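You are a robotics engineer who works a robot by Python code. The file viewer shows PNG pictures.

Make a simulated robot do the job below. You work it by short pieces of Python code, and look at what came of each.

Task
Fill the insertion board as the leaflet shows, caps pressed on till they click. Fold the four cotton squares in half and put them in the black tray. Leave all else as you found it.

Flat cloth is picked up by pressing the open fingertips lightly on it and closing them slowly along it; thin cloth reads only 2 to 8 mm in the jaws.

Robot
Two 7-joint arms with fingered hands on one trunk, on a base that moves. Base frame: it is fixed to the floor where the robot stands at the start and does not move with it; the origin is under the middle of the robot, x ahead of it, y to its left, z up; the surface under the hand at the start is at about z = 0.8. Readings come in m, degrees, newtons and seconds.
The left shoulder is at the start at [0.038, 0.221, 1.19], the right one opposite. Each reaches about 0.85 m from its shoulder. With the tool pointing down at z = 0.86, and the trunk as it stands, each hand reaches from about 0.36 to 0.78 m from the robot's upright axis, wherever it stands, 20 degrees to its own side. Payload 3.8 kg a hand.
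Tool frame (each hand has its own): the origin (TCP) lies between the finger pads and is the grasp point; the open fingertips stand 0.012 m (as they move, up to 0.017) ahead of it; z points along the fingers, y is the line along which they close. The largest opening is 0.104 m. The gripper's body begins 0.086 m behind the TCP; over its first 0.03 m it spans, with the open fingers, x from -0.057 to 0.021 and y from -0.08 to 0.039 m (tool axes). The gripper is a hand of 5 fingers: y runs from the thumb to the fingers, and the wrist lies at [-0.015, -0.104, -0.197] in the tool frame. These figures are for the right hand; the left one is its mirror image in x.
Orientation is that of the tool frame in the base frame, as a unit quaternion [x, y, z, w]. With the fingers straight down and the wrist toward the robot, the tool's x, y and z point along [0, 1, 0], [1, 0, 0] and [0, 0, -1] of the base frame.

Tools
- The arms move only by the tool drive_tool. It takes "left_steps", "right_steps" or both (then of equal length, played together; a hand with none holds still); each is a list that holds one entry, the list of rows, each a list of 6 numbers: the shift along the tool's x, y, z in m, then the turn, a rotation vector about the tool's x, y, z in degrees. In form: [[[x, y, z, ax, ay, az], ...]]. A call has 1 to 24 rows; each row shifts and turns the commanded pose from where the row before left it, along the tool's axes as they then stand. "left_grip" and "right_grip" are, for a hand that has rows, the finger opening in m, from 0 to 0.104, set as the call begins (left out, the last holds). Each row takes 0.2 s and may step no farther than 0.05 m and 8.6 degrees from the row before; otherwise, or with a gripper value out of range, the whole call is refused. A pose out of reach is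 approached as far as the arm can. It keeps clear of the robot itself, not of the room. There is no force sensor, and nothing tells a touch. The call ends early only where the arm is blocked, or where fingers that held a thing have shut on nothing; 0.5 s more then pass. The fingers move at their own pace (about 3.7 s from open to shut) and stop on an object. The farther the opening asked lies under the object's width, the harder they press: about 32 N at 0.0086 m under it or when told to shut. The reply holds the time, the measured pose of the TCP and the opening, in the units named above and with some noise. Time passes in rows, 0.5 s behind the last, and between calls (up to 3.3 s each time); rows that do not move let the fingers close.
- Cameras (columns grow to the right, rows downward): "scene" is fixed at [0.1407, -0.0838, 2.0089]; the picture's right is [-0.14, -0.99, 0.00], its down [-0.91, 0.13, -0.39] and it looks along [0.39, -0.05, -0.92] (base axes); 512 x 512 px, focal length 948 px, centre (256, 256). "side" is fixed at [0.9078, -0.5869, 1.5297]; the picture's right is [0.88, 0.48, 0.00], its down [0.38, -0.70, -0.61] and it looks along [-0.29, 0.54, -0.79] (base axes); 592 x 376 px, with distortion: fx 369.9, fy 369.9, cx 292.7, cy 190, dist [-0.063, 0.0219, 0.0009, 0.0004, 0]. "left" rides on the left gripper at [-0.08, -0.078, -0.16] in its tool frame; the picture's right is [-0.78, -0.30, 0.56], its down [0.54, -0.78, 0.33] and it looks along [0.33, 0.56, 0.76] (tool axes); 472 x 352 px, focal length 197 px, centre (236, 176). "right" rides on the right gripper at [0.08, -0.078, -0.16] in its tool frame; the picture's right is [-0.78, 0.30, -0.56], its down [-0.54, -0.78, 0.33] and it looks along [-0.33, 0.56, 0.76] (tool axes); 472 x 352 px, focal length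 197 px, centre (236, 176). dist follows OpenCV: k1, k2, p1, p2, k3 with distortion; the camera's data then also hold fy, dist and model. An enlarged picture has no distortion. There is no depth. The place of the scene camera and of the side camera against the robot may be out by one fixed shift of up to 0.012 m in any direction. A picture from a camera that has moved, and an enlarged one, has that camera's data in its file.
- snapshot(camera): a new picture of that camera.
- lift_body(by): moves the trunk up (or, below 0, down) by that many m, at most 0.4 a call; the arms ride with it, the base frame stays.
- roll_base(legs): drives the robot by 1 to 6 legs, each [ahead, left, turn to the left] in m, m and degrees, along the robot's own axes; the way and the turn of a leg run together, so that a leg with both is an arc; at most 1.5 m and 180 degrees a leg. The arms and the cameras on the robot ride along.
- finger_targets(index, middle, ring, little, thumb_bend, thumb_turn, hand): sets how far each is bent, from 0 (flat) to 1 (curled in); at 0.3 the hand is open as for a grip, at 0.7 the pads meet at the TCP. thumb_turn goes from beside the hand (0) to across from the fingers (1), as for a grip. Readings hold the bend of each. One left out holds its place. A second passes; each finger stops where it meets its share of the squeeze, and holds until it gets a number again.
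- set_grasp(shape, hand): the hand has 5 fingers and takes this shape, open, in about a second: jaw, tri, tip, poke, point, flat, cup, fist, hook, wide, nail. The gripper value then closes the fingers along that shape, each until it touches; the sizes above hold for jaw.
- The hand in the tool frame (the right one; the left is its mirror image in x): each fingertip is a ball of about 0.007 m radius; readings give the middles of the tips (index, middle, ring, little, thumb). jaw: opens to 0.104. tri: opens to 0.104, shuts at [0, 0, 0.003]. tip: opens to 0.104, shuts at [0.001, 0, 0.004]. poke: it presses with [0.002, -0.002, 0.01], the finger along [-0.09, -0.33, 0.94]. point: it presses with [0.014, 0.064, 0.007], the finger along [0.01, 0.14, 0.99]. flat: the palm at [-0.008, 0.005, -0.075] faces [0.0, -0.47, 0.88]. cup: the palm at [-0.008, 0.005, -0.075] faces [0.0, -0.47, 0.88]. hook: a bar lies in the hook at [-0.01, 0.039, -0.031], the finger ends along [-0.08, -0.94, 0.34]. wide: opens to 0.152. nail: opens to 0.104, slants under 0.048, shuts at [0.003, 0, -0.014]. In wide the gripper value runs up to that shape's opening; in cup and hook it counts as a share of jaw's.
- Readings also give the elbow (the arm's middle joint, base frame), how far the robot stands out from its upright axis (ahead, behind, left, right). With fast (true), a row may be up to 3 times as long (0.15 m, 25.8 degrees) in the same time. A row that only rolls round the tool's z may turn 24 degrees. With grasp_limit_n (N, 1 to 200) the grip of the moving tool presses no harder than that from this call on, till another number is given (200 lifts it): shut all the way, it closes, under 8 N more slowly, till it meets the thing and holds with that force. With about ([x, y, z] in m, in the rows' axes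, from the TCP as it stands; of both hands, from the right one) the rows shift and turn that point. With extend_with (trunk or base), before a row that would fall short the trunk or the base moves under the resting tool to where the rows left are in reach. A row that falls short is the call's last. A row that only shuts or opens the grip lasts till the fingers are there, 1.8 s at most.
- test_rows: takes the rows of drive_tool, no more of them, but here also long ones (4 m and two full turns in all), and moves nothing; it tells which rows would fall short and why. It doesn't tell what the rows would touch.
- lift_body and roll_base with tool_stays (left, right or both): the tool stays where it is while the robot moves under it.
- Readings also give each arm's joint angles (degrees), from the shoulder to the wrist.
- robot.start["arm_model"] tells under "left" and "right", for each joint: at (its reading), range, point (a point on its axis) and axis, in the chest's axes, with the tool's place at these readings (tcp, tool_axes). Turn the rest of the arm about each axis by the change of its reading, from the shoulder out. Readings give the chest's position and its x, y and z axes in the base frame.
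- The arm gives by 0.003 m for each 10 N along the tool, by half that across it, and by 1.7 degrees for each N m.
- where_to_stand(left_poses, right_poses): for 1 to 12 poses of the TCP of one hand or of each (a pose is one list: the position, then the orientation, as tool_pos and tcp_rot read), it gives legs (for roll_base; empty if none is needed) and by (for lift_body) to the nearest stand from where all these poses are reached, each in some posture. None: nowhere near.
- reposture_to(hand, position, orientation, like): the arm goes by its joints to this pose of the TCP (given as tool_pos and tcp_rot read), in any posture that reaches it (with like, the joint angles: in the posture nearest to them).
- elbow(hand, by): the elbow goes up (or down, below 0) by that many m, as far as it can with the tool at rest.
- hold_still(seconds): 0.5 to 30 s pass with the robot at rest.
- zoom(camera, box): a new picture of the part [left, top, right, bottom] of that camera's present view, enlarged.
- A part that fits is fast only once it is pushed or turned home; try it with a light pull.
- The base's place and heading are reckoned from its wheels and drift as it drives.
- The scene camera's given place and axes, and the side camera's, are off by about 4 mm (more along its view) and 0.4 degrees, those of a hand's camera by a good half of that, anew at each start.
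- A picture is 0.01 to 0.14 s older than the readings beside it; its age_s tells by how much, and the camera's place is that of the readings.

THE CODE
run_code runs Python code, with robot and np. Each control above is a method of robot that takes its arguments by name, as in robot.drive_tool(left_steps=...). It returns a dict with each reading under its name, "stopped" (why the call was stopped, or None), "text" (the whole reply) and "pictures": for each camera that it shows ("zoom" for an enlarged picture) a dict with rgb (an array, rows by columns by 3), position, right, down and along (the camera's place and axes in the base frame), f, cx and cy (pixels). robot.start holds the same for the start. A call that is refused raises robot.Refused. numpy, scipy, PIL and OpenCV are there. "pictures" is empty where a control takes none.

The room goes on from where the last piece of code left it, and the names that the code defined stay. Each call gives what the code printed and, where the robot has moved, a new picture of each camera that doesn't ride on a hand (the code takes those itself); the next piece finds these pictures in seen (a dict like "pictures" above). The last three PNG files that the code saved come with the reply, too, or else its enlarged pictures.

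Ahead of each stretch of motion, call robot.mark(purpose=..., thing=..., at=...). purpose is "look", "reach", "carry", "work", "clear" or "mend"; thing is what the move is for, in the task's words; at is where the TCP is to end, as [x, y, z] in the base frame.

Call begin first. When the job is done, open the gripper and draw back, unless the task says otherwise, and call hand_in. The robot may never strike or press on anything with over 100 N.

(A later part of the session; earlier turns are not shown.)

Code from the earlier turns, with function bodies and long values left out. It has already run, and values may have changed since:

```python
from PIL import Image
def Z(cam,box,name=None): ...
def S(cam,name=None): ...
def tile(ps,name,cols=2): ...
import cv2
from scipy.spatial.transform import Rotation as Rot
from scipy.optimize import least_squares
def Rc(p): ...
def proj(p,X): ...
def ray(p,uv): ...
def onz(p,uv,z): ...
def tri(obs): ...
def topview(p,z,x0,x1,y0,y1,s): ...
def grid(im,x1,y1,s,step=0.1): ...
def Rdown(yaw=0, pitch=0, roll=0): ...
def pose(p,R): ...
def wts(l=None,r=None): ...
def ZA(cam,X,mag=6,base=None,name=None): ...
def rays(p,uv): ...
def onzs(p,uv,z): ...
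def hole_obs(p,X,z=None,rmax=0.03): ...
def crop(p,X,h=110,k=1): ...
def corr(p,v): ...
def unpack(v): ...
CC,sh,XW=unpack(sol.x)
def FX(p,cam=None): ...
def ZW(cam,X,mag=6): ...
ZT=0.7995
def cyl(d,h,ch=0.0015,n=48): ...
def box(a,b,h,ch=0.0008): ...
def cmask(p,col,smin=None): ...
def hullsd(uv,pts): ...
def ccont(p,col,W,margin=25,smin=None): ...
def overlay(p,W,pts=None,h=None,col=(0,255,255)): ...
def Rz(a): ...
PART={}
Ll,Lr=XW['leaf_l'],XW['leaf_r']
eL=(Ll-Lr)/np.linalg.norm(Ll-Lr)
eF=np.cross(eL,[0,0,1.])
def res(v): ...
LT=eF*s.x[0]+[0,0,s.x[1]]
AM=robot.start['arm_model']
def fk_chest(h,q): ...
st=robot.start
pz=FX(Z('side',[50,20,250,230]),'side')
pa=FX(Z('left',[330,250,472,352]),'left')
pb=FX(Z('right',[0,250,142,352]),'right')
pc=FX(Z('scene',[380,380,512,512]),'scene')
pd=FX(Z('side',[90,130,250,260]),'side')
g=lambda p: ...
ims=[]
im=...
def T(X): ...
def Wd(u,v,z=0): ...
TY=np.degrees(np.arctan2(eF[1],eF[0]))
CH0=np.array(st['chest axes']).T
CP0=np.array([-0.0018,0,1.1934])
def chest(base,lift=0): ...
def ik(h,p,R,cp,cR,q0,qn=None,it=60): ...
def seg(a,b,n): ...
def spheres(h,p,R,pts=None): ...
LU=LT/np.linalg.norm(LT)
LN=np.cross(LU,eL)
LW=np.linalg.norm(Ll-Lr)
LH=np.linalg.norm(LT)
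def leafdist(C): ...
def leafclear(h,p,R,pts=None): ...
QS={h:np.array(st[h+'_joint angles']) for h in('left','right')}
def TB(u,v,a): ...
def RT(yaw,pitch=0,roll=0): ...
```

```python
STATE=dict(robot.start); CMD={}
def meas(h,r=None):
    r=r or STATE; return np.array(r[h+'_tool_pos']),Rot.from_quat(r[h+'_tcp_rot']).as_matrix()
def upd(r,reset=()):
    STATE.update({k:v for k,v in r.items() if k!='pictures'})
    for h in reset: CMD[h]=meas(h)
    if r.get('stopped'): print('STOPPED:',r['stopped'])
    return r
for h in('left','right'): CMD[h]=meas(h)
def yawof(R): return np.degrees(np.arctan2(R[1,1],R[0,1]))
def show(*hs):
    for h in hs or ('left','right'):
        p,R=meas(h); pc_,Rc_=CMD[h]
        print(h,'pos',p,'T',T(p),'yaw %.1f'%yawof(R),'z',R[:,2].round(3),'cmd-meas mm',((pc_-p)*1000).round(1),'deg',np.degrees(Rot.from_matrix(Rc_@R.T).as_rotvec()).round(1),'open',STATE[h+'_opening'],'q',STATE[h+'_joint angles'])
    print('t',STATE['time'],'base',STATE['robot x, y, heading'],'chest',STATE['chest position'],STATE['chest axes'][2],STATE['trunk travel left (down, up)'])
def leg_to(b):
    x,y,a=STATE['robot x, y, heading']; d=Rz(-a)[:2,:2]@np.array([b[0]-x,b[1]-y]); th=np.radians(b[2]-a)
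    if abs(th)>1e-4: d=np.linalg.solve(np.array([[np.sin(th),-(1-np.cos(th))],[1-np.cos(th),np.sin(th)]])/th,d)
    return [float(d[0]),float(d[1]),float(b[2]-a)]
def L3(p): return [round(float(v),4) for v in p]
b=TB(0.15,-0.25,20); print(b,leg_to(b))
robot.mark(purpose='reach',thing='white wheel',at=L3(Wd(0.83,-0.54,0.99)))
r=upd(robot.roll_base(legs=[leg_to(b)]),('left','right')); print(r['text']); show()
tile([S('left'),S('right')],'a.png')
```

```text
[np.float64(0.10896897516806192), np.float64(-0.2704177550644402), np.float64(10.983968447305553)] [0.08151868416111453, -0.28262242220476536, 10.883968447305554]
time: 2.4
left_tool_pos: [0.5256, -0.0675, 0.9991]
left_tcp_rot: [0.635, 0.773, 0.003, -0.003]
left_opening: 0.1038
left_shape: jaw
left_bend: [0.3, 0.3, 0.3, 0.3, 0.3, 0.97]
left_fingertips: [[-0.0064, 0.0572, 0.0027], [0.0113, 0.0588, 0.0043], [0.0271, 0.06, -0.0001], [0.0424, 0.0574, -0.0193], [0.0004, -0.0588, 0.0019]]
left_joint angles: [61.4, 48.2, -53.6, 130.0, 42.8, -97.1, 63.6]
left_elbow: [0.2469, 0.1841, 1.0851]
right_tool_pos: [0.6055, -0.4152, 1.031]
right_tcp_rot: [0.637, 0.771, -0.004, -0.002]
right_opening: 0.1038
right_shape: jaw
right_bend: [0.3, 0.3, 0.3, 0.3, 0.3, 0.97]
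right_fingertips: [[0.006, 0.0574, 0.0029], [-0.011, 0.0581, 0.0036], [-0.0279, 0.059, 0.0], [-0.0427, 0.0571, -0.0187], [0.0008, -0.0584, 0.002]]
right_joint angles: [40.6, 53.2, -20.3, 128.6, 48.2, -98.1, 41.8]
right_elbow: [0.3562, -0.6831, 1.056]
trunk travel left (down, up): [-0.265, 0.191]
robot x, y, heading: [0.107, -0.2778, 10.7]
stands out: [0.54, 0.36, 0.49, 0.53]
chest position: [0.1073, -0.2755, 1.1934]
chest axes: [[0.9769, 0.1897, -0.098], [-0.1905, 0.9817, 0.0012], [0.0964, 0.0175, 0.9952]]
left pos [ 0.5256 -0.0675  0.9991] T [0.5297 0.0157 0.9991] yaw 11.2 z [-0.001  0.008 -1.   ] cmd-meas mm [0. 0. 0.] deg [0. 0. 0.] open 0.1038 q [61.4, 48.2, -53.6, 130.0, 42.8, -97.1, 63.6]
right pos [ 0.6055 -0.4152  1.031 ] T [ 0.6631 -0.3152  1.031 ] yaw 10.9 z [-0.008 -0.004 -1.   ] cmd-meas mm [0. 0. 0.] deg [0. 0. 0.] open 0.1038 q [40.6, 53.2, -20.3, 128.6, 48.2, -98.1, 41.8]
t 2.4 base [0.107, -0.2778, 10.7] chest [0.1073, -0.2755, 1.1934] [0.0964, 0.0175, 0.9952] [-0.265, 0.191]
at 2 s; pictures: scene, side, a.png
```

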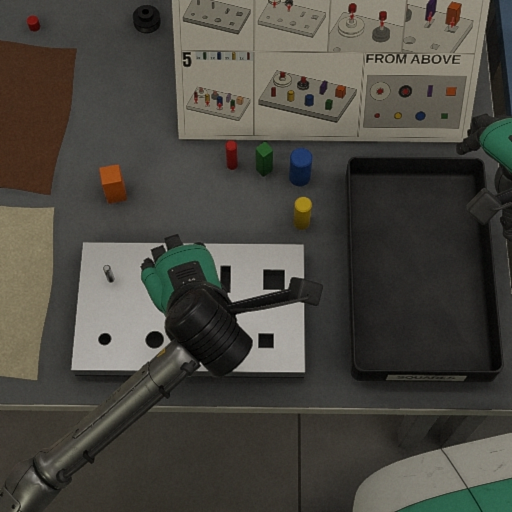

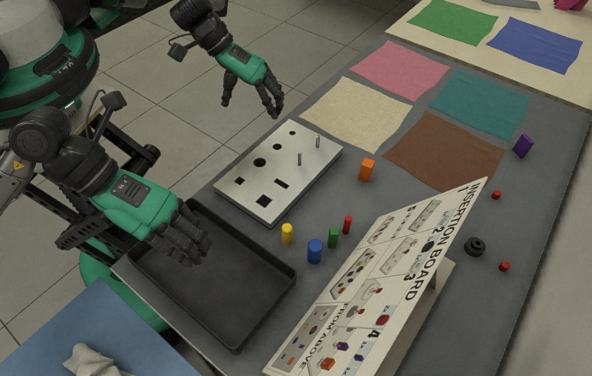

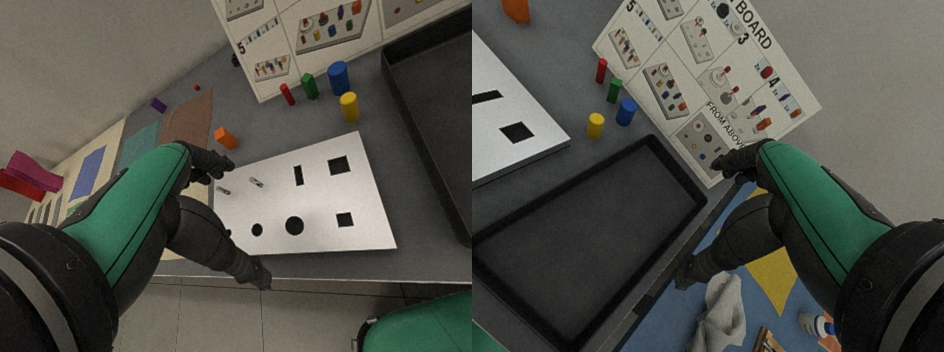

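```python
pr=Z('right',[190,180,420,352])
tile([pr,Z('scene',[380,335,470,425]),Z('left',[0,100,160,240])],'a.png',3)
print(T(onz(pr,(340,305),0.8)),T(onz(pr,(300,290),0.9)),T(onz(pr,(300,290),0.8)))
```

```text
[ 0.8748 -0.9074  0.8   ] [ 0.7676 -0.6774  0.9   ] [ 0.8376 -0.8191  0.8   ]
at 2 s; pictures: a.png
```

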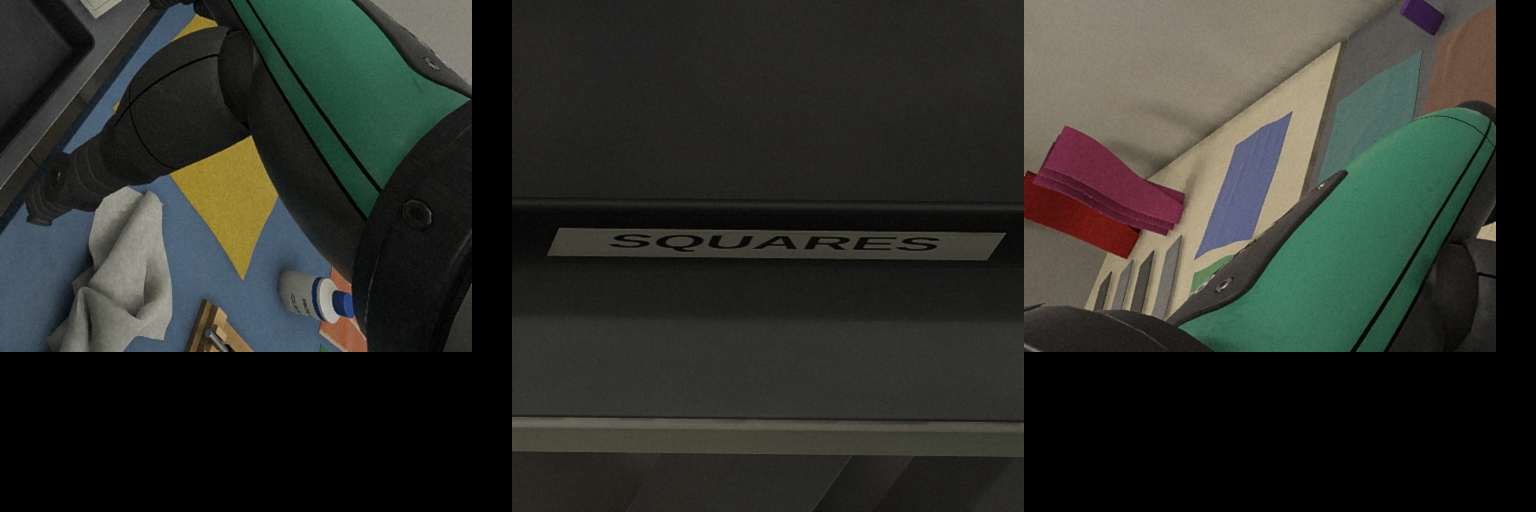

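```python
from scipy.interpolate import PchipInterpolator
def path(h,wps,v=0.04,w=7.0,ease=True,start=None,rnd=0.5):
    "poses through waypoints with rounded corners; v m and w deg per row at most"
    p0,R0=start or CMD[h]; Ps=[np.array(p0)]+[np.array(p,float) for p,R in wps]; Rs=[R0]
    for p,R in wps: Rs.append(Rs[-1] if R is None else R)
    rv=np.array([Rot.from_matrix(R@R0.T).as_rotvec() for R in Rs])
    for i in range(1,len(rv)):
        n=np.linalg.norm(rv[i])
        if n>1e-6:
            alt=rv[i]*(1-2*np.pi/n)
            if np.linalg.norm(alt-rv[i-1])<np.linalg.norm(rv[i]-rv[i-1]): rv[i]=alt
    Y=np.c_[np.array(Ps)/v,np.degrees(rv)/w]
    ln=lambda d:np.maximum(np.linalg.norm(d[...,:3],axis=-1),np.linalg.norm(d[...,3:],axis=-1))
    pts=[Y[0]]
    for i in range(1,len(Y)-1):
        a,b=Y[i-1]-Y[i],Y[i+1]-Y[i]; la,lb=ln(a),ln(b)
        if la<1e-9 or lb<1e-9: pts.append(Y[i]); continue
        r=min(rnd*la,rnd*lb,2.0); A=Y[i]+a/la*r; B=Y[i]+b/lb*r
        for t in np.linspace(0,1,12): pts.append((1-t)**2*A+2*t*(1-t)*Y[i]+t*t*B)
    pts.append(Y[-1]); pts=np.array(pts); s=np.r_[0,np.cumsum(ln(np.diff(pts,axis=0))+1e-12)]; Lt=s[-1]
    n=max(1,int(np.ceil(Lt-1e-6)))
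    wts_=np.ones(n)
    if ease and Lt>1.2:
        n=int(np.ceil(Lt+0.95)); wts_=np.ones(n); wts_[0]=0.6; wts_[-1]=0.45
    ss=np.cumsum(wts_)/wts_.sum()*Lt
    O=np.stack([np.interp(ss,s,pts[:,k]) for k in range(6)],1)
    return [(o[:3]*v,Rot.from_rotvec(np.radians(o[3:]*w)).as_matrix()@R0) for o in O]
def rows_of(h,ps,start=None):
    p,R=start or CMD[h]; rows=[]
    for q,Q in ps:
        rows.append([float(x) for x in np.r_[R.T@(q-p),np.degrees(Rot.from_matrix(R.T@Q).as_rotvec())]]); p,R=q,Q
    return rows
def drive(left=None,right=None,lg=None,rg=None,quiet=False,**kw):
    P={h:ps for h,ps in(('left',left),('right',right)) if ps}
    n=max(len(ps) for ps in P.values())
    for h in P: P[h]=list(P[h])+[P[h][-1]]*(n-len(P[h]))
    for i in range(0,n,24):
        a=dict(kw)
        for h in P:
            a[h+'_steps']=[rows_of(h,P[h][i:i+24])]
            g=lg if h=='left' else rg
            if g is not None and i==0: a[h+'_grip']=float(g)
        r=upd(robot.drive_tool(**a))
        for h in P: CMD[h]=P[h][min(n,i+24)-1]
        if r.get('stopped'):
            print(r['text'][:600])
            for h in P: CMD[h]=meas(h)
            break
    if not quiet: show(*P)
    return r
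def test(left=None,right=None):
    a={h+'_steps':[rows_of(h,ps)] for h,ps in(('left',left),('right',right)) if ps}
    t=robot.test_rows(**a)['text']; print(t); return t
def go(h,wps,g=None,v=0.04,w=7.0,ease=True,rnd=0.5,**kw):
    ps=path(h,wps,v,w,ease,rnd=rnd)
    return drive(**{h:ps,('lg' if h=='left' else 'rg'):g},**kw)
def hold(h,n): return [CMD[h]]*n
tg=(Wd(0.83,-0.545,1.0),RT(50))
ps=path('right',[tg]); print(len(ps)); t=test(right=ps)
print(min(leafclear('right',*x) for x in ps))
```

```text
9
every row is in reach
right fingertips at the last pose, as now bent (base frame): [[0.773, -0.625, 0.998], [0.785, -0.637, 0.998], [0.796, -0.65, 1.002], [0.805, -0.662, 1.021], [0.689, -0.706, 1.0]]
0.16392369404884546
at 2 s; pictures: scene, side
```

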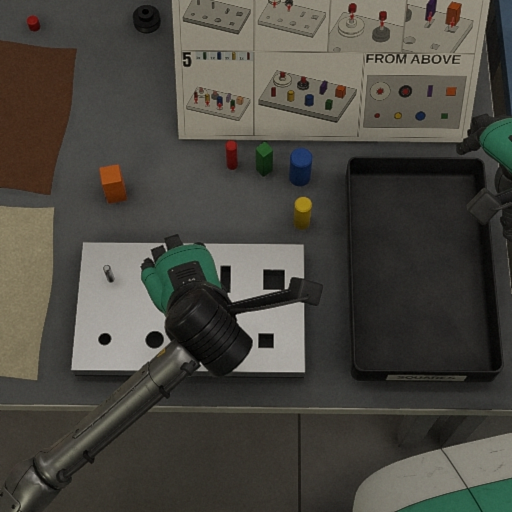

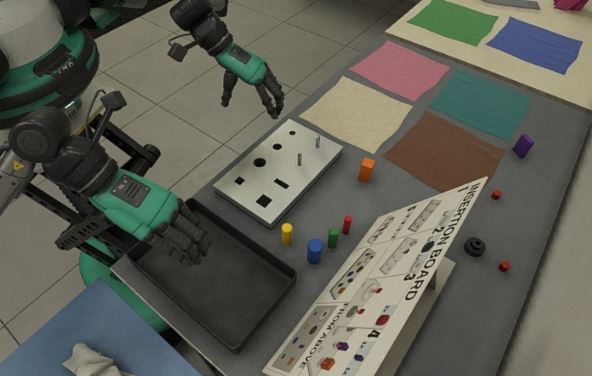

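```python
robot.mark(purpose='look',thing='white wheel',at=L3(tg[0]))
drive(right=ps)
p=S('right'); Image.fromarray(cv2.resize(p['rgb'],None,fx=2,fy=2,interpolation=cv2.INTER_CUBIC)).save('a.png')
```

```text
right pos [ 0.7337 -0.6667  1.0013] T [ 0.8291 -0.5435  1.0013] yaw 41.0 z [ 0.002 -0.001 -1.   ] cmd-meas mm [ 0.6 -1.6 -1.3] deg [0.  0.1 0. ] open 0.1038 q [46.8, 59.3, -9.3, 69.1, 78.4, -84.1, -40.7]
t 4.7 base [0.1068, -0.2775, 10.7] chest [0.1062, -0.2741, 1.1934] [0.0956, 0.0185, 0.9952] [-0.265, 0.191]
at 5 s; pictures: scene, side, a.png
```

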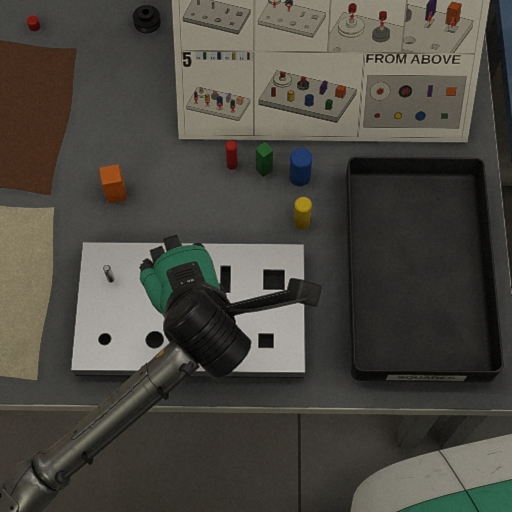

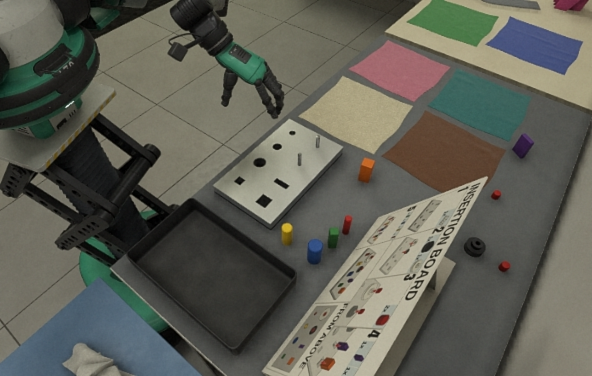

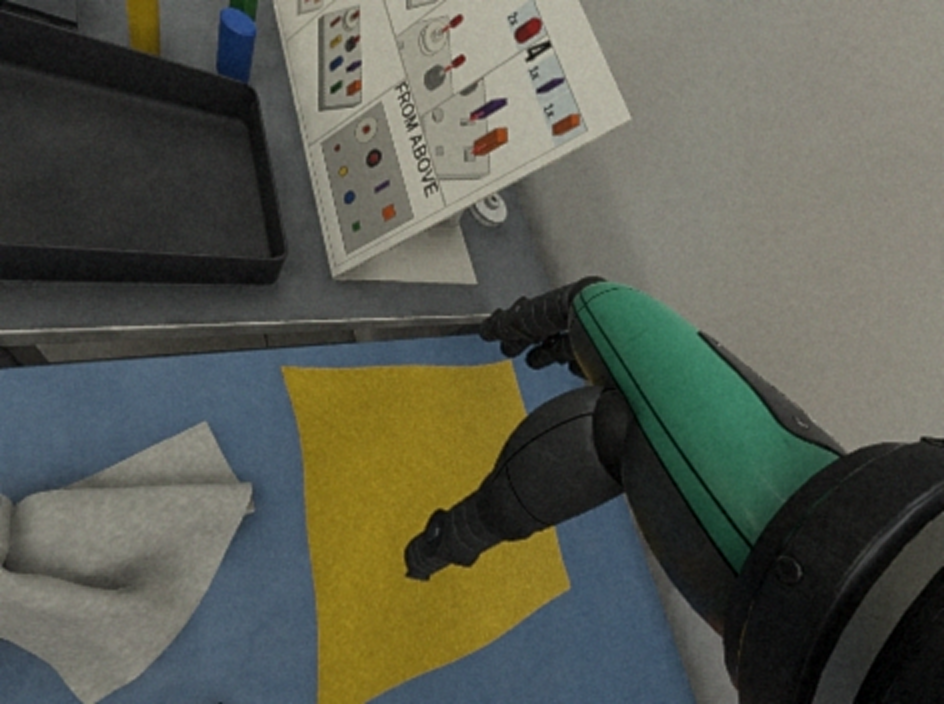

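```python
p1=Z('right',[205,75,284,134]); p2=Z('right',[150,100,250,175]); p3=Z('right',[275,30,354,89]); p4=Z('right',[55,0,134,59])
tile([p1,p2,p3,p4],'a.png')
```

```text
at 5 s; pictures: a.png
```

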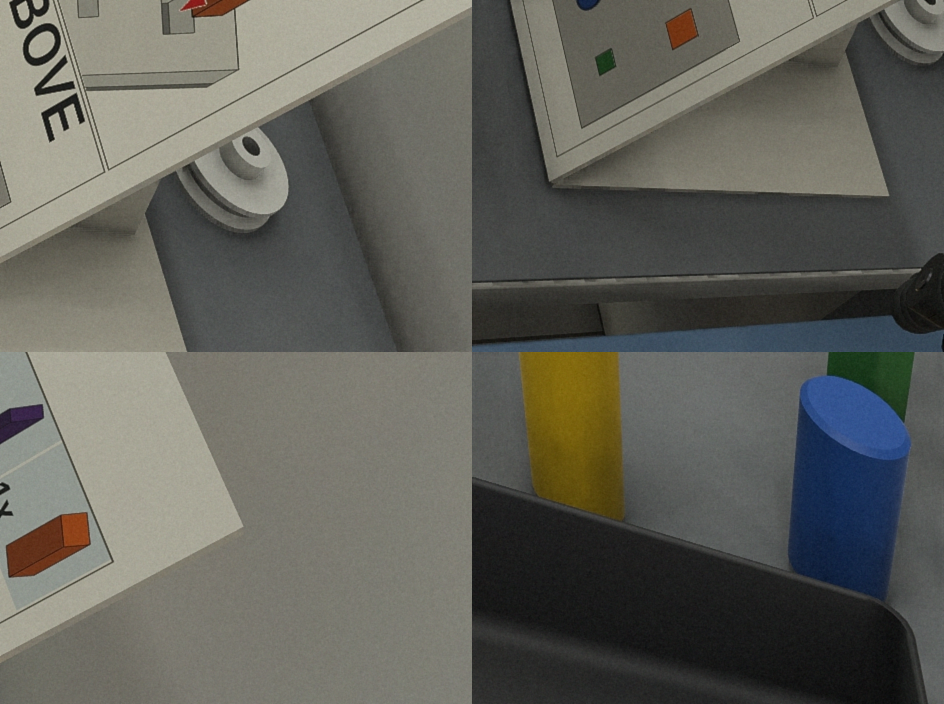

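```python
def pnp(obs,sp=0.006,sr=0.5,pr=True):
    "obs: (pic, X world, uv, sigma) of one hand camera pose; gives correction of that camera"
    def f(v): return np.r_[np.concatenate([(proj(corr(p,v),X)[0]-uv)/s for p,X,uv,s in obs]),v[:2]/(sp*2),v[2]/sp*2,v[3:5]/np.radians(sr),v[5]/np.radians(sr*2)]
    s=least_squares(f,np.zeros(6),x_scale=0.001)
    if pr: print('pnp',(s.x[:3]*1000).round(1),np.degrees(s.x[3:]).round(2),'res',s.fun[:-6].round(1))
    return s.x
o=[(p2,Lr,np.array([549-472,181]),1),(p3,Lr+LT,np.array([243,526-352]),1.5),(p4,np.r_[PART['blue'][:2],ZT+0.06],np.array([854-472,414-352]),2),(p2,Wd(1.052,T(Lr)[1],ZT+0.002),np.array([889-472,195]),3)]
v=pnp(o); q1=corr(p1,v)
WW=onz(q1,(251,147),0.8246); print(WW,T(WW), T(onz(p1,(251,147),0.8246)))
print('strut',T(onz(q1,(137,232),ZT+0.002)),'far',T(onz(q1,(350,205),ZT)))
def circ(c,d,n=60): a=np.linspace(0,2*np.pi,n); return np.array(c)+np.c_[np.cos(a),np.sin(a),0*a]*d/2
def drawpts(p,Ws,col=(255,0,0),im=None,k=1):
    im=cv2.resize(p['rgb'],None,fx=k,fy=k,interpolation=cv2.INTER_CUBIC) if im is None else im
    for W in Ws: cv2.polylines(im,[np.round((proj(p,W)*k-0.5)*16).astype(np.int32)],False,col,1,cv2.LINE_AA,4)
    return im
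def wheelc(c,D,hub=0.024): return [circ([c[0],c[1],c[2]],0.010),circ(c,hub),circ(c-[0,0,0.009],D),circ(c-[0,0,0.025],D)]
bwc=XW['bw']
ps_=[ZW('scene',bwc),ZW('side',bwc)]
tile([drawpts(q1,wheelc(WW,0.06),k=2)[150:550,250:650]]+[drawpts(p,wheelc(bwc,0.042),k=2)[max(0,int(proj(p,bwc)[0,1]*2)-150):,int(proj(p,bwc)[0,0]*2)-200:][:400,:400] for p in ps_],'a.png',3)
```

```text
pnp [ 1.5 -0.3 -0.5] [ 0.63 -0.15  0.46] res [ 0.5  1.5 -1.1 -0.4  0.8 -1.8  0.4  0.5]
[ 1.0607 -0.3975  0.8246] [ 1.1099 -0.2263  0.8246] [ 1.1066 -0.2365  0.8246]
strut [ 1.0437 -0.2669  0.8015] far [ 1.2015 -0.2279  0.7995]
at 5 s; pictures: a.png
```

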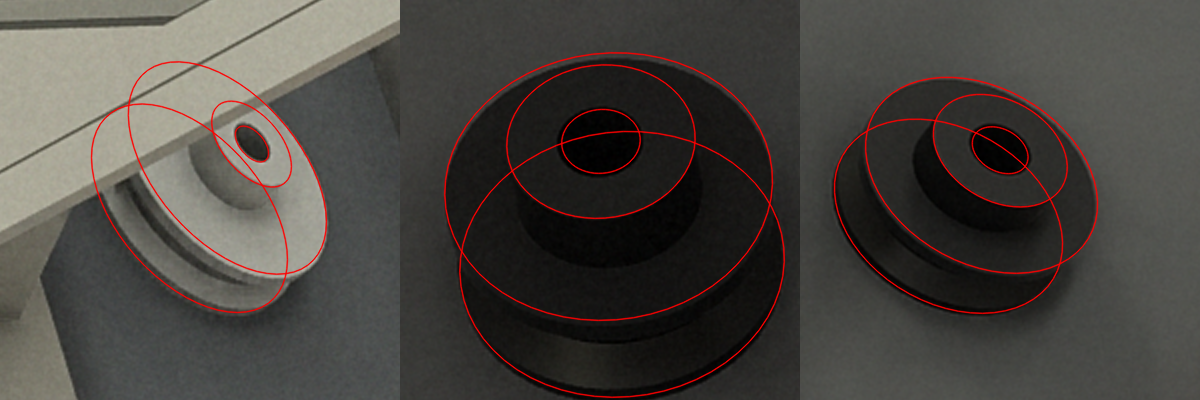

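```python
pz=FX(Z('side',[0,70,230,300]),'side')
im=cv2.resize(pz['rgb'],None,fx=2,fy=2,interpolation=cv2.INTER_CUBIC)
im=(255*(im/255.)**0.6).astype(np.uint8)
Image.fromarray(im).save('a.png')
```

```text
at 5 s; pictures: a.png
```

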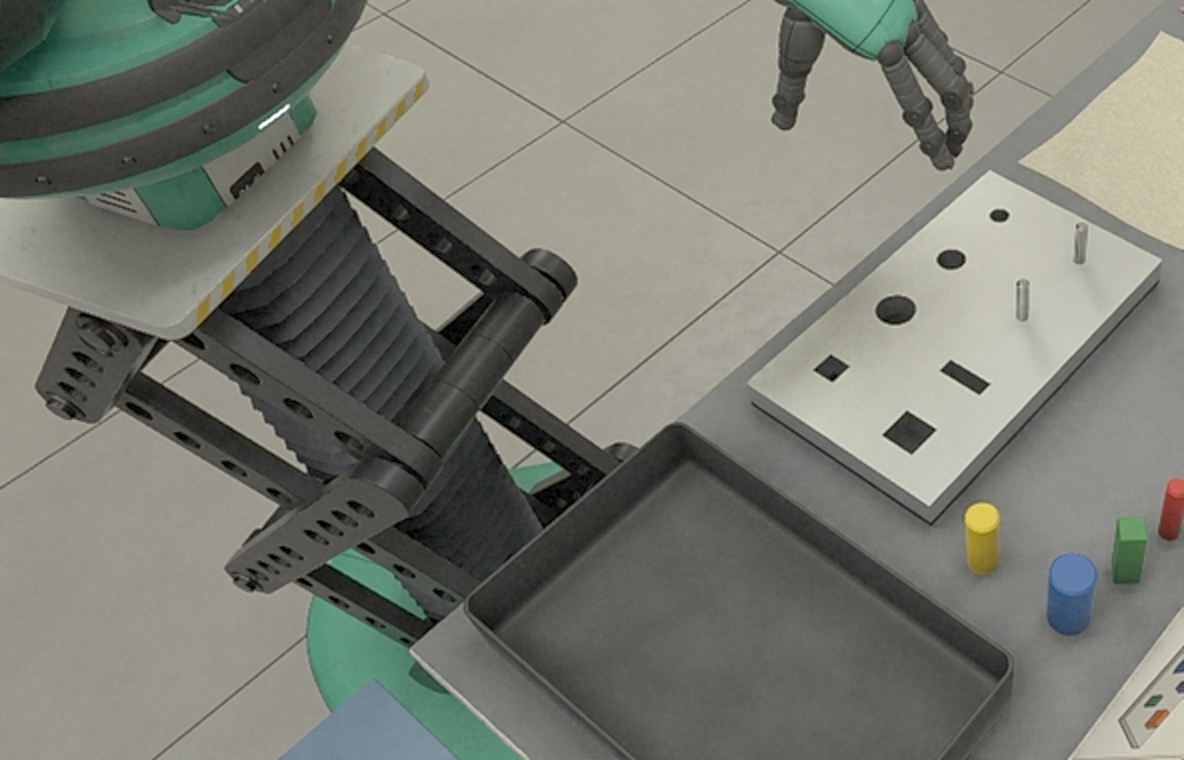

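```python
bx=STATE['robot x, y, heading']
B=lambda v:Rz(bx[2])@np.array(v)+[bx[0],bx[1],0]
def symfit(l,r):
    f=lambda v:np.r_[proj(pz,B([v[0],v[1],v[2]]))[0]-np.array(l)/2,proj(pz,B([v[0],-v[1],v[2]]))[0]-np.array(r)/2]
    s=least_squares(f,[0.1,0.15,0.7]); return s.x,s.fun.round(1)
print('knee',symfit((551,272),(372,503)))
print('platform',symfit((424,74),(176,329)))
for hd in (30,45,60):
    print(hd,wts(r=[pose(Wd(1.11,-0.23,0.822),RT(20,0,hd-10))]))
print(RT(20,0,30))
```

```text
knee (array([0.122 , 0.1297, 0.7566]), array([-0.3, -0.2,  0.2,  0.2]))
platform (array([0.0754, 0.1366, 0.954 ]), array([ 0.8,  0.8, -0.7, -0.7]))
30 legs: [[0.15, 0.0, 0.0], [0.0, 0.0, 30.0]]
by: -0.1
45 legs: [[0.15, 0.0, 0.0], [0.0, 0.0, 30.0]]
by: -0.1
60 legs: [[0.075, -0.15, 0.0], [0.0, 0.0, 60.0]]
by: -0.2
[[-0.165   0.9817 -0.0953]
 [ 0.8502  0.1905  0.4908]
 [ 0.5     0.     -0.866 ]]
at 5 s; pictures: scene, side
```

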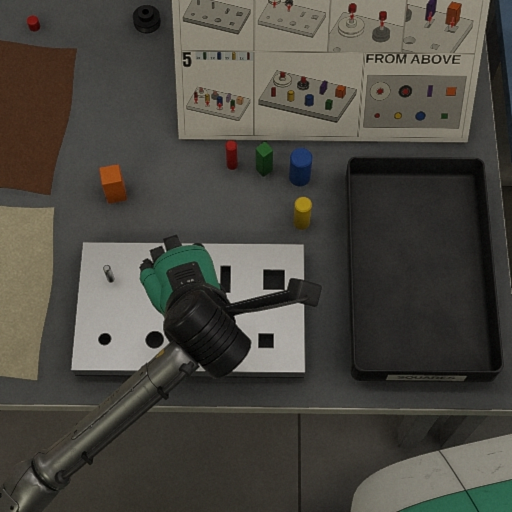

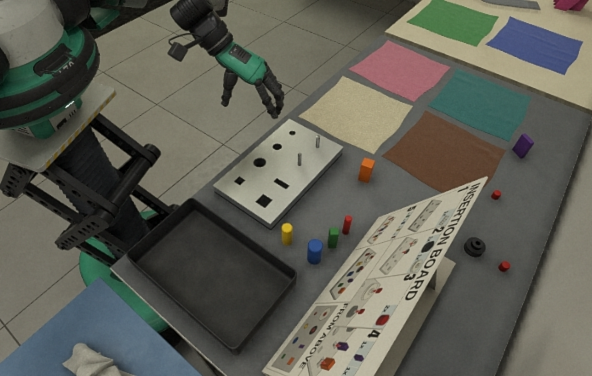

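```python
def strutdist(C):
    Tc=np.c_[C@eF,C@eL,C[:,2]]; best=np.full(len(C),9.)
    A=np.array([[1.044,0.80],[0.99,1.03]])
    for v in (-0.267,-0.015):
        for a in seg(A[0],A[1],14):
            for uu in np.linspace(0.86+(a[1]-0.8)*0.578,a[0],6):
                best=np.minimum(best,np.linalg.norm(Tc-[uu,v,a[1]],axis=1))
    return best
def clear_all(h,p,R,pts=None):
    C,r=spheres(h,np.array(p),R,pts)
    a=leafdist(C)-r; s=strutdist(C)-r
    return dict(leaf=round(a.min(),3),i=int(a.argmin()),strut=round(s.min(),3),wall=round((1.205-C@eF-r).min(),3))
WWt=Wd(1.109,-0.229,0.8225)
qr=np.array(STATE['right_joint angles'])
for b,lift in ((TB(0.255,-0.3,60),-0.1),(TB(0.275,-0.33,75),-0.1),(TB(0.275,-0.33,75),0),(TB(0.29,-0.38,90),-0.1)):
    print(np.round(b,3),lift)
    for yaw,roll in ((20,35),(30,30),(45,25),(45,20),(60,15),(75,10),(75,0),(90,0)):
        R=RT(yaw,0,roll); q,e,pts=ik('right',WWt,R,*chest(b,lift),qr,qn=qr)
        print('  ',yaw,roll,'e %.3f'%e,clear_all('right',WWt,R,pts),np.round(q),T(pts[3]).round(2),T(pts[5]).round(2))
```

```text
[ 0.205 -0.336 50.984] -0.1
   20 35 e 0.000 {'leaf': np.float64(0.005), 'i': 19, 'strut': np.float64(0.021), 'wall': np.float64(0.017)} [ 28.  61.  13.  42.  82. -59.  -4.] [ 0.73 -0.44  0.98] [ 1.05 -0.38  0.98]
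   30 30 e 0.000 {'leaf': np.float64(-0.01), 'i': 18, 'strut': np.float64(0.023), 'wall': np.float64(0.012)} [ 50.  62.  -1.  26.  81. -66. -21.] [ 0.75 -0.4   1.01] [ 1.07 -0.38  0.99]
   45 25 e 0.024 {'leaf': np.float64(-0.023), 'i': 18, 'strut': np.float64(0.027), 'wall': np.float64(0.01)} [ 76.  58. -11.   4.  70. -73. -45.] [ 0.75 -0.38  1.03] [ 1.08 -0.37  1.  ]
   45 20 e 0.009 {'leaf': np.float64(-0.03), 'i': 18, 'strut': np.float64(0.015), 'wall': np.float64(0.011)} [ 74.  58. -12.   7.  70. -70. -44.] [ 0.75 -0.38  1.04] [ 1.08 -0.36  1.  ]
   60 15 e 0.032 {'leaf': np.float64(-0.032), 'i': 18, 'strut': np.float64(0.015), 'wall': np.float64(0.014)} [ 79.  57. -12.   5.  65. -77. -59.] [ 0.75 -0.38  1.04] [ 1.08 -0.35  1.02]
   75 10 e 0.042 {'leaf': np.float64(-0.031), 'i': 18, 'strut': np.float64(0.02), 'wall': np.float64(0.023)} [ 77.  57. -14.   9.  68. -82. -71.] [ 0.75 -0.38  1.03] [ 1.08 -0.34  1.02]
   75 0 e 0.015 {'leaf': np.float64(-0.031), 'i': 18, 'strut': np.float64(-0.007), 'wall': np.float64(0.029)} [ 81.  56. -14.   4.  61. -74. -77.] [ 0.75 -0.37  1.04] [ 1.08 -0.33  1.02]
   90 0 e 0.040 {'leaf': np.float64(-0.029), 'i': 18, 'strut': np.float64(0.021), 'wall': np.float64(0.031)} [ 82.  56. -14.   4.  61. -83. -90.] [ 0.75 -0.37  1.04] [ 1.08 -0.33  1.03]
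[ 0.22  -0.369 65.984] -0.1
   20 35 e 0.000 {'leaf': np.float64(-0.008), 'i': 18, 'strut': np.float64(0.021), 'wall': np.float64(0.017)} [  5.  49.  68.  60.  56. -74.  -3.] [ 0.73 -0.4   0.92] [ 1.05 -0.38  0.98]
   30 30 e 0.000 {'leaf': np.float64(-0.01), 'i': 18, 'strut': np.float64(0.023), 'wall': np.float64(0.012)} [  5.  56.  62.  51.  62. -76. -14.] [ 0.75 -0.4   0.95] [ 1.07 -0.38  0.99]
   45 25 e 0.000 {'leaf': np.float64(-0.015), 'i': 17, 'strut': np.float64(0.027), 'wall': np.float64(0.01)} [ 10.  69.  42.  31.  81. -76. -33.] [ 0.78 -0.4   1.  ] [ 1.1  -0.37  0.99]
   45 20 e 0.000 {'leaf': np.float64(-0.02), 'i': 18, 'strut': np.float64(0.015), 'wall': np.float64(0.011)} [  7.  64.  51.  41.  69. -77. -30.] [ 0.77 -0.4   0.98] [ 1.09 -0.36  1.  ]
   60 15 e 0.000 {'leaf': np.float64(-0.031), 'i': 17, 'strut': np.float64(0.015), 'wall': np.float64(0.014)} [ 28.  75.  14.  21.  89. -77. -52.] [ 0.79 -0.37  1.04] [ 1.11 -0.35  1.01]
   75 10 e 0.010 {'leaf': np.float64(-0.03), 'i': 17, 'strut': np.float64(0.02), 'wall': np.float64(0.023)} [ 52.  74.  -2.  11.  82. -82. -71.] [ 0.79 -0.35  1.05] [ 1.12 -0.34  1.02]
   75 0 e 0.000 {'leaf': np.float64(-0.037), 'i': 18, 'strut': np.float64(-0.007), 'wall': np.float64(0.029)} [ 10.  67.  41.  40.  73. -80. -62.] [ 0.77 -0.39  1.  ] [ 1.1  -0.33  1.02]
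   90 0 e 0.006 {'leaf': np.float64(-0.031), 'i': 18, 'strut': np.float64(0.021), 'wall': np.float64(0.031)} [ 55.  74.  -5.  11.  80. -84. -88.] [ 0.79 -0.34  1.06] [ 1.12 -0.33  1.02]
[ 0.22  -0.369 65.984] 0
   20 35 e 0.000 {'leaf': np.float64(-0.002), 'i': 19, 'strut': np.float64(0.021), 'wall': np.float64(0.017)} [ -2.  51.  54.  45.  76. -57. -13.] [ 0.73 -0.42  1.02] [ 1.05 -0.38  0.98]
   30 30 e 0.000 {'leaf': np.float64(-0.009), 'i': 18, 'strut': np.float64(0.023), 'wall': np.float64(0.012)} [  2.  59.  42.  33.  87. -59. -27.] [ 0.75 -0.4   1.06] [ 1.07 -0.38  0.99]
   45 25 e 0.011 {'leaf': np.float64(-0.03), 'i': 18, 'strut': np.float64(0.027), 'wall': np.float64(0.01)} [ 26.  67.  14.  11.  97. -66. -50.] [ 0.78 -0.36  1.1 ] [ 1.09 -0.37  1.  ]
   45 20 e 0.000 {'leaf': np.float64(-0.037), 'i': 18, 'strut': np.float64(0.015), 'wall': np.float64(0.011)} [ 28.  67.  14.  11.  91. -64. -50.] [ 0.78 -0.36  1.1 ] [ 1.09 -0.36  1.  ]
   60 15 e 0.017 {'leaf': np.float64(-0.038), 'i': 18, 'strut': np.float64(0.015), 'wall': np.float64(0.014)} [ 24.  69.   1.  16. 106. -67. -61.] [ 0.78 -0.34  1.11] [ 1.09 -0.35  1.01]
   75 10 e 0.028 {'leaf': np.float64(-0.035), 'i': 18, 'strut': np.float64(0.02), 'wall': np.float64(0.023)} [ 30.  69.   0.  15.  99. -73. -75.] [ 0.78 -0.33  1.12] [ 1.1  -0.34  1.02]
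   75 0 e 0.000 {'leaf': np.float64(-0.038), 'i': 18, 'strut': np.float64(-0.007), 'wall': np.float64(0.029)} [ 27.  67.  11.  17.  89. -67. -78.] [ 0.78 -0.36  1.1 ] [ 1.1  -0.33  1.02]
   90 0 e 0.023 {'leaf': np.float64(-0.035), 'i': 18, 'strut': np.float64(0.021), 'wall': np.float64(0.031)} [ 29.  69.  -1.  17. 100. -74. -90.] [ 0.78 -0.33  1.12] [ 1.1  -0.33  1.03]
[ 0.227 -0.421 80.984] -0.1
   20 35 e 0.000 {'leaf': np.float64(-0.015), 'i': 18, 'strut': np.float64(0.021), 'wall': np.float64(0.017)} [ -5.  43.  93.  65.  49. -79.  -5.] [ 0.73 -0.38  0.9 ] [ 1.05 -0.38  0.98]
   30 30 e 0.000 {'leaf': np.float64(-0.014), 'i': 18, 'strut': np.float64(0.023), 'wall': np.float64(0.012)} [ -9.  49.  92.  57.  54. -81. -15.] [ 0.75 -0.39  0.93] [ 1.07 -0.38  0.99]
   45 25 e 0.000 {'leaf': np.float64(-0.022), 'i': 17, 'strut': np.float64(0.027), 'wall': np.float64(0.01)} [-14.  59.  89.  42.  62. -83. -31.] [ 0.78 -0.38  0.97] [ 1.1  -0.37  0.99]
   45 20 e 0.000 {'leaf': np.float64(-0.026), 'i': 17, 'strut': np.float64(0.015), 'wall': np.float64(0.011)} [-11.  55.  88.  49.  55. -84. -30.] [ 0.77 -0.38  0.95] [ 1.09 -0.36  1.  ]
   60 15 e 0.000 {'leaf': np.float64(-0.037), 'i': 17, 'strut': np.float64(0.015), 'wall': np.float64(0.014)} [-14.  63.  85.  36.  61. -86. -48.] [ 0.79 -0.37  0.99] [ 1.11 -0.35  1.01]
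   75 10 e 0.000 {'leaf': np.float64(-0.043), 'i': 17, 'strut': np.float64(0.02), 'wall': np.float64(0.023)} [-13.  77.  72.  14.  75. -85. -70.] [ 0.8  -0.35  1.05] [ 1.13 -0.34  1.01]
   75 0 e 0.000 {'leaf': np.float64(-0.034), 'i': 17, 'strut': np.float64(-0.007), 'wall': np.float64(0.029)} [-10.  58.  84.  49.  55. -88. -62.] [ 0.77 -0.37  0.96] [ 1.1  -0.33  1.02]
   90 0 e 0.000 {'leaf': np.float64(-0.043), 'i': 17, 'strut': np.float64(0.021), 'wall': np.float64(0.031)} [-12.  70.  79.  27.  66. -89. -82.] [ 0.8  -0.36  1.02] [ 1.12 -0.33  1.02]
at 5 s; pictures: none, as the robot has not moved
```

```python
robot.mark(purpose='reach',thing='white wheel',at=L3(WWt))
r=upd(robot.set_grasp(shape='tip',hand='right')); print(r['right_bend'],r['right_fingertips'],r['right_opening'])
pa=Z('right',[180,110,472,330])
tile([S('right'),pa],'a.png')
def swivels(h,p,R,cp,cR,q0):
    q,e,pts=ik(h,p,R,cp,cR,q0,qn=q0); out=[]
    for d in (-60,-40,-20,0,20,40):
        qn=q.copy(); qn[2]+=d; q2,e2,pts2=ik(h,p,R,cp,cR,qn)
        if e2<0.002: out.append((q2,pts2))
    return out
def spheres(h,p,R,pts=None):
    s=1 if h=='right' else -1
    L=[([0.08,-0.078,-0.16],0.025),([0.04,-0.078,-0.16],0.015),([-0.015,-0.104,-0.197],0.05),([-0.015,-0.07,-0.153],0.04),([-0.015,-0.04,-0.115],0.033),([0,0,-0.09],0.022),([-0.035,0,-0.09],0.022),([0.005,0.025,-0.07],0.016),([-0.042,0.02,-0.07],0.016),([0.006,0.045,-0.03],0.011),([-0.043,0.03,-0.035],0.011),([0,-0.04,-0.05],0.016)]
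    C=[p+R@(np.array(c)*[s,1,1]) for c,r in L]; r=[r for c,r in L]
    if pts is not None:
        C+=list(seg(pts[3],pts[5],16)); r+=list(np.linspace(0.042,0.028,16)); C+=list(seg(pts[1],pts[3],6)); r+=[0.055]*6
    return np.array(C),np.array(r)
def clear_all(h,p,R,pts=None):
    C,r=spheres(h,np.array(p),R,pts)
    a=leafdist(C)-r; s=strutdist(C)-r
    return 'leaf %.3f(%d) strut %.3f(%d) wall %.3f low %.3f'%(a.min(),a.argmin(),s.min(),s.argmin(),(1.205-C@eF-r).min(),(C[:,2]-r-ZT).min())
for b,lift in ((TB(0.255,-0.33,60),-0.1),(TB(0.265,-0.36,68),-0.1),(TB(0.265,-0.36,68),0)):
    print(np.round(b,3),lift)
    for yaw,roll in ((10,45),(20,45),(15,40),(25,40),(15,50)):
        R=RT(yaw,0,roll)
        for q,pts in swivels('right',WWt,R,*chest(b,lift),qr)[::2]:
            print('  ',yaw,roll,clear_all('right',WWt,R,pts),np.round(q),T(pts[3]).round(2),T(pts[5]).round(2))
```

```text
[0.31, 0.9, 0.93, 0.92, 0.33, 0.97] [[0.0005, 0.0574, 0.0022], [-0.0089, -0.0034, -0.0423], [-0.0248, -0.0069, -0.0525], [-0.0361, -0.0095, -0.0553], [0.0008, -0.0584, 0.002]] 0.0978
[ 0.2   -0.366 50.984] -0.1
   10 45 leaf 0.034(24) strut 0.028(0) wall 0.038 low 0.006 [ 15.  73.  -8.  52. 115. -36.   8.] [ 0.73 -0.51  1.01] [ 1.03 -0.39  0.95]
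   10 45 leaf 0.030(24) strut 0.028(0) wall 0.038 low 0.006 [ 18.  59.  17.  52.  85. -49.  12.] [ 0.72 -0.48  0.96] [ 1.03 -0.39  0.95]
   10 45 leaf 0.025(23) strut 0.028(0) wall 0.038 low 0.006 [ 24.  51.  29.  52.  69. -56.   9.] [ 0.71 -0.46  0.93] [ 1.03 -0.39  0.95]
   20 45 leaf 0.036(22) strut 0.037(11) wall 0.034 low 0.006 [ 42.  68. -25.  32. 122. -52. -12.] [ 0.74 -0.46  1.01] [ 1.06 -0.41  0.95]
   20 45 leaf 0.032(22) strut 0.037(11) wall 0.034 low 0.006 [ 38.  62.  -0.  32.  98. -57. -10.] [ 0.74 -0.45  0.99] [ 1.06 -0.41  0.95]
   20 45 leaf 0.027(22) strut 0.037(11) wall 0.034 low 0.006 [ 40.  56.  17.  32.  80. -62. -10.] [ 0.74 -0.44  0.98] [ 1.06 -0.41  0.95]
   15 40 leaf 0.028(24) strut 0.026(0) wall 0.038 low 0.011 [ 28.  73. -19.  47. 115. -42.   3.] [ 0.74 -0.49  1.01] [ 1.04 -0.39  0.96]
   15 40 leaf 0.026(24) strut 0.026(0) wall 0.038 low 0.011 [ 25.  63.   7.  47.  89. -51.   5.] [ 0.73 -0.48  0.98] [ 1.04 -0.39  0.96]
   15 40 leaf 0.020(23) strut 0.026(0) wall 0.038 low 0.011 [ 28.  55.  21.  47.  72. -58.   4.] [ 0.72 -0.45  0.95] [ 1.04 -0.39  0.96]
   25 40 leaf 0.021(22) strut 0.040(11) wall 0.029 low 0.011 [ 56.  65. -34.  21. 116. -58. -19.] [ 0.75 -0.43  1.02] [ 1.07 -0.4   0.96]
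   25 40 leaf 0.019(22) strut 0.040(11) wall 0.029 low 0.011 [ 53.  61.  -9.  21.  94. -62. -18.] [ 0.75 -0.42  1.01] [ 1.07 -0.4   0.96]
   25 40 leaf 0.016(22) strut 0.040(11) wall 0.029 low 0.011 [ 53.  57.  10.  21.  75. -65. -18.] [ 0.75 -0.42  1.01] [ 1.07 -0.4   0.96]
   15 50 leaf 0.045(23) strut 0.033(11) wall 0.037 low 0.002 [ 28.  69. -14.  39. 125. -46.  -7.] [ 0.73 -0.48  1.  ] [ 1.05 -0.41  0.94]
   15 50 leaf 0.041(23) strut 0.033(11) wall 0.037 low 0.002 [ 27.  60.  10.  39.  99. -53.  -3.] [ 0.73 -0.47  0.97] [ 1.05 -0.41  0.94]
   15 50 leaf 0.035(22) strut 0.033(11) wall 0.037 low 0.002 [ 31.  54.  24.  39.  81. -59.  -3.] [ 0.72 -0.45  0.95] [ 1.05 -0.41  0.94]
[ 0.205 -0.397 58.984] -0.1
   10 45 leaf 0.034(2) strut 0.028(0) wall 0.038 low 0.006 [ -8.  60.  36.  61.  88. -45.  17.] [ 0.72 -0.51  0.96] [ 1.03 -0.39  0.95]
   10 45 leaf 0.028(23) strut 0.028(0) wall 0.038 low 0.006 [  8.  49.  46.  61.  67. -57.  14.] [ 0.71 -0.47  0.92] [ 1.03 -0.4   0.95]
   10 45 leaf 0.021(23) strut 0.028(0) wall 0.038 low 0.006 [ 16.  45.  51.  61.  57. -63.  10.] [ 0.71 -0.44  0.9 ] [ 1.03 -0.39  0.95]
   20 45 leaf 0.046(23) strut 0.037(11) wall 0.034 low 0.006 [ -2.  71.  16.  46. 120. -47.  -6.] [ 0.75 -0.5   1.  ] [ 1.06 -0.41  0.95]
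   20 45 leaf 0.040(22) strut 0.037(11) wall 0.034 low 0.006 [ 11.  60.  33.  46.  89. -58.  -2.] [ 0.74 -0.47  0.96] [ 1.06 -0.41  0.95]
   20 45 leaf 0.033(22) strut 0.037(11) wall 0.034 low 0.006 [ 18.  55.  41.  46.  75. -64.  -3.] [ 0.74 -0.45  0.95] [ 1.06 -0.41  0.95]
   15 40 leaf 0.032(24) strut 0.026(0) wall 0.038 low 0.011 [ -8.  66.  30.  57.  96. -46.  11.] [ 0.74 -0.51  0.98] [ 1.04 -0.39  0.96]
   15 40 leaf 0.025(23) strut 0.026(0) wall 0.038 low 0.011 [  9.  55.  40.  57.  71. -58.   9.] [ 0.73 -0.47  0.94] [ 1.04 -0.39  0.96]
   15 40 leaf 0.019(23) strut 0.026(0) wall 0.038 low 0.011 [ 16.  50.  46.  57.  60. -64.   6.] [ 0.72 -0.45  0.92] [ 1.04 -0.39  0.96]
   25 40 leaf 0.038(23) strut 0.040(11) wall 0.029 low 0.011 [  9.  76.  -1.  41. 127. -50. -12.] [ 0.76 -0.48  1.02] [ 1.07 -0.4   0.96]
   25 40 leaf 0.033(22) strut 0.040(11) wall 0.029 low 0.011 [ 15.  65.  22.  41.  94. -59.  -8.] [ 0.75 -0.47  0.98] [ 1.07 -0.4   0.96]
   25 40 leaf 0.028(22) strut 0.040(11) wall 0.029 low 0.011 [ 21.  59.  33.  41.  78. -65.  -8.] [ 0.75 -0.45  0.97] [ 1.07 -0.4   0.96]
   15 50 leaf 0.047(0) strut 0.033(11) wall 0.037 low 0.002 [ -5.  65.  28.  51. 110. -46.   1.] [ 0.74 -0.5   0.97] [ 1.05 -0.41  0.94]
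   15 50 leaf 0.044(22) strut 0.033(11) wall 0.037 low 0.002 [  8.  55.  41.  51.  84. -57.   3.] [ 0.73 -0.47  0.94] [ 1.05 -0.41  0.94]
   15 50 leaf 0.036(22) strut 0.033(11) wall 0.037 low 0.002 [ 16.  50.  48.  51.  72. -62.   2.] [ 0.72 -0.45  0.92] [ 1.05 -0.41  0.94]
[ 0.205 -0.397 58.984] 0
   10 45 leaf 0.028(24) strut 0.028(0) wall 0.038 low 0.006 [  2.  62.   9.  44. 119. -33.  -7.] [ 0.73 -0.49  1.06] [ 1.03 -0.39  0.95]
   10 45 leaf 0.025(24) strut 0.028(0) wall 0.038 low 0.006 [  7.  53.  27.  44.  93. -41.  -3.] [ 0.72 -0.47  1.03] [ 1.03 -0.39  0.95]
   10 45 leaf 0.021(24) strut 0.028(0) wall 0.038 low 0.006 [ 13.  47.  39.  44.  76. -48.  -4.] [ 0.71 -0.45  1.01] [ 1.03 -0.39  0.95]
   20 45 leaf 0.018(22) strut 0.037(11) wall 0.034 low 0.006 [ 37.  61. -16.  11. 128. -52. -32.] [ 0.76 -0.41  1.08] [ 1.06 -0.41  0.95]
   20 45 leaf 0.018(22) strut 0.037(11) wall 0.034 low 0.006 [ 37.  59.   5.  11. 107. -54. -30.] [ 0.76 -0.41  1.08] [ 1.06 -0.41  0.95]
   20 45 leaf 0.018(22) strut 0.037(11) wall 0.034 low 0.006 [ 38.  57.  24.  11.  87. -56. -30.] [ 0.76 -0.41  1.08] [ 1.06 -0.41  0.95]
   15 40 leaf 0.023(24) strut 0.026(0) wall 0.038 low 0.011 [  8.  66.  -1.  39. 122. -36. -11.] [ 0.74 -0.47  1.07] [ 1.04 -0.39  0.96]
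   15 40 leaf 0.021(24) strut 0.026(0) wall 0.038 low 0.011 [ 11.  57.  19.  39.  95. -44.  -7.] [ 0.73 -0.46  1.04] [ 1.04 -0.39  0.96]
   15 40 leaf 0.017(23) strut 0.026(0) wall 0.038 low 0.011 [ 16.  51.  33.  39.  78. -50.  -8.] [ 0.73 -0.44  1.03] [ 1.04 -0.39  0.96]
   15 50 leaf 0.033(23) strut 0.033(11) wall 0.037 low 0.002 [ 21.  61.  -4.  24. 132. -46. -25.] [ 0.75 -0.44  1.06] [ 1.05 -0.41  0.94]
   15 50 leaf 0.031(23) strut 0.033(11) wall 0.037 low 0.002 [ 22.  57.  16.  24. 109. -49. -22.] [ 0.74 -0.44  1.05] [ 1.05 -0.41  0.94]
   15 50 leaf 0.029(22) strut 0.033(11) wall 0.037 low 0.002 [ 25.  53.  33.  24.  90. -53. -22.] [ 0.74 -0.43  1.04] [ 1.05 -0.41  0.94]
at 6 s; pictures: scene, side, a.png
```

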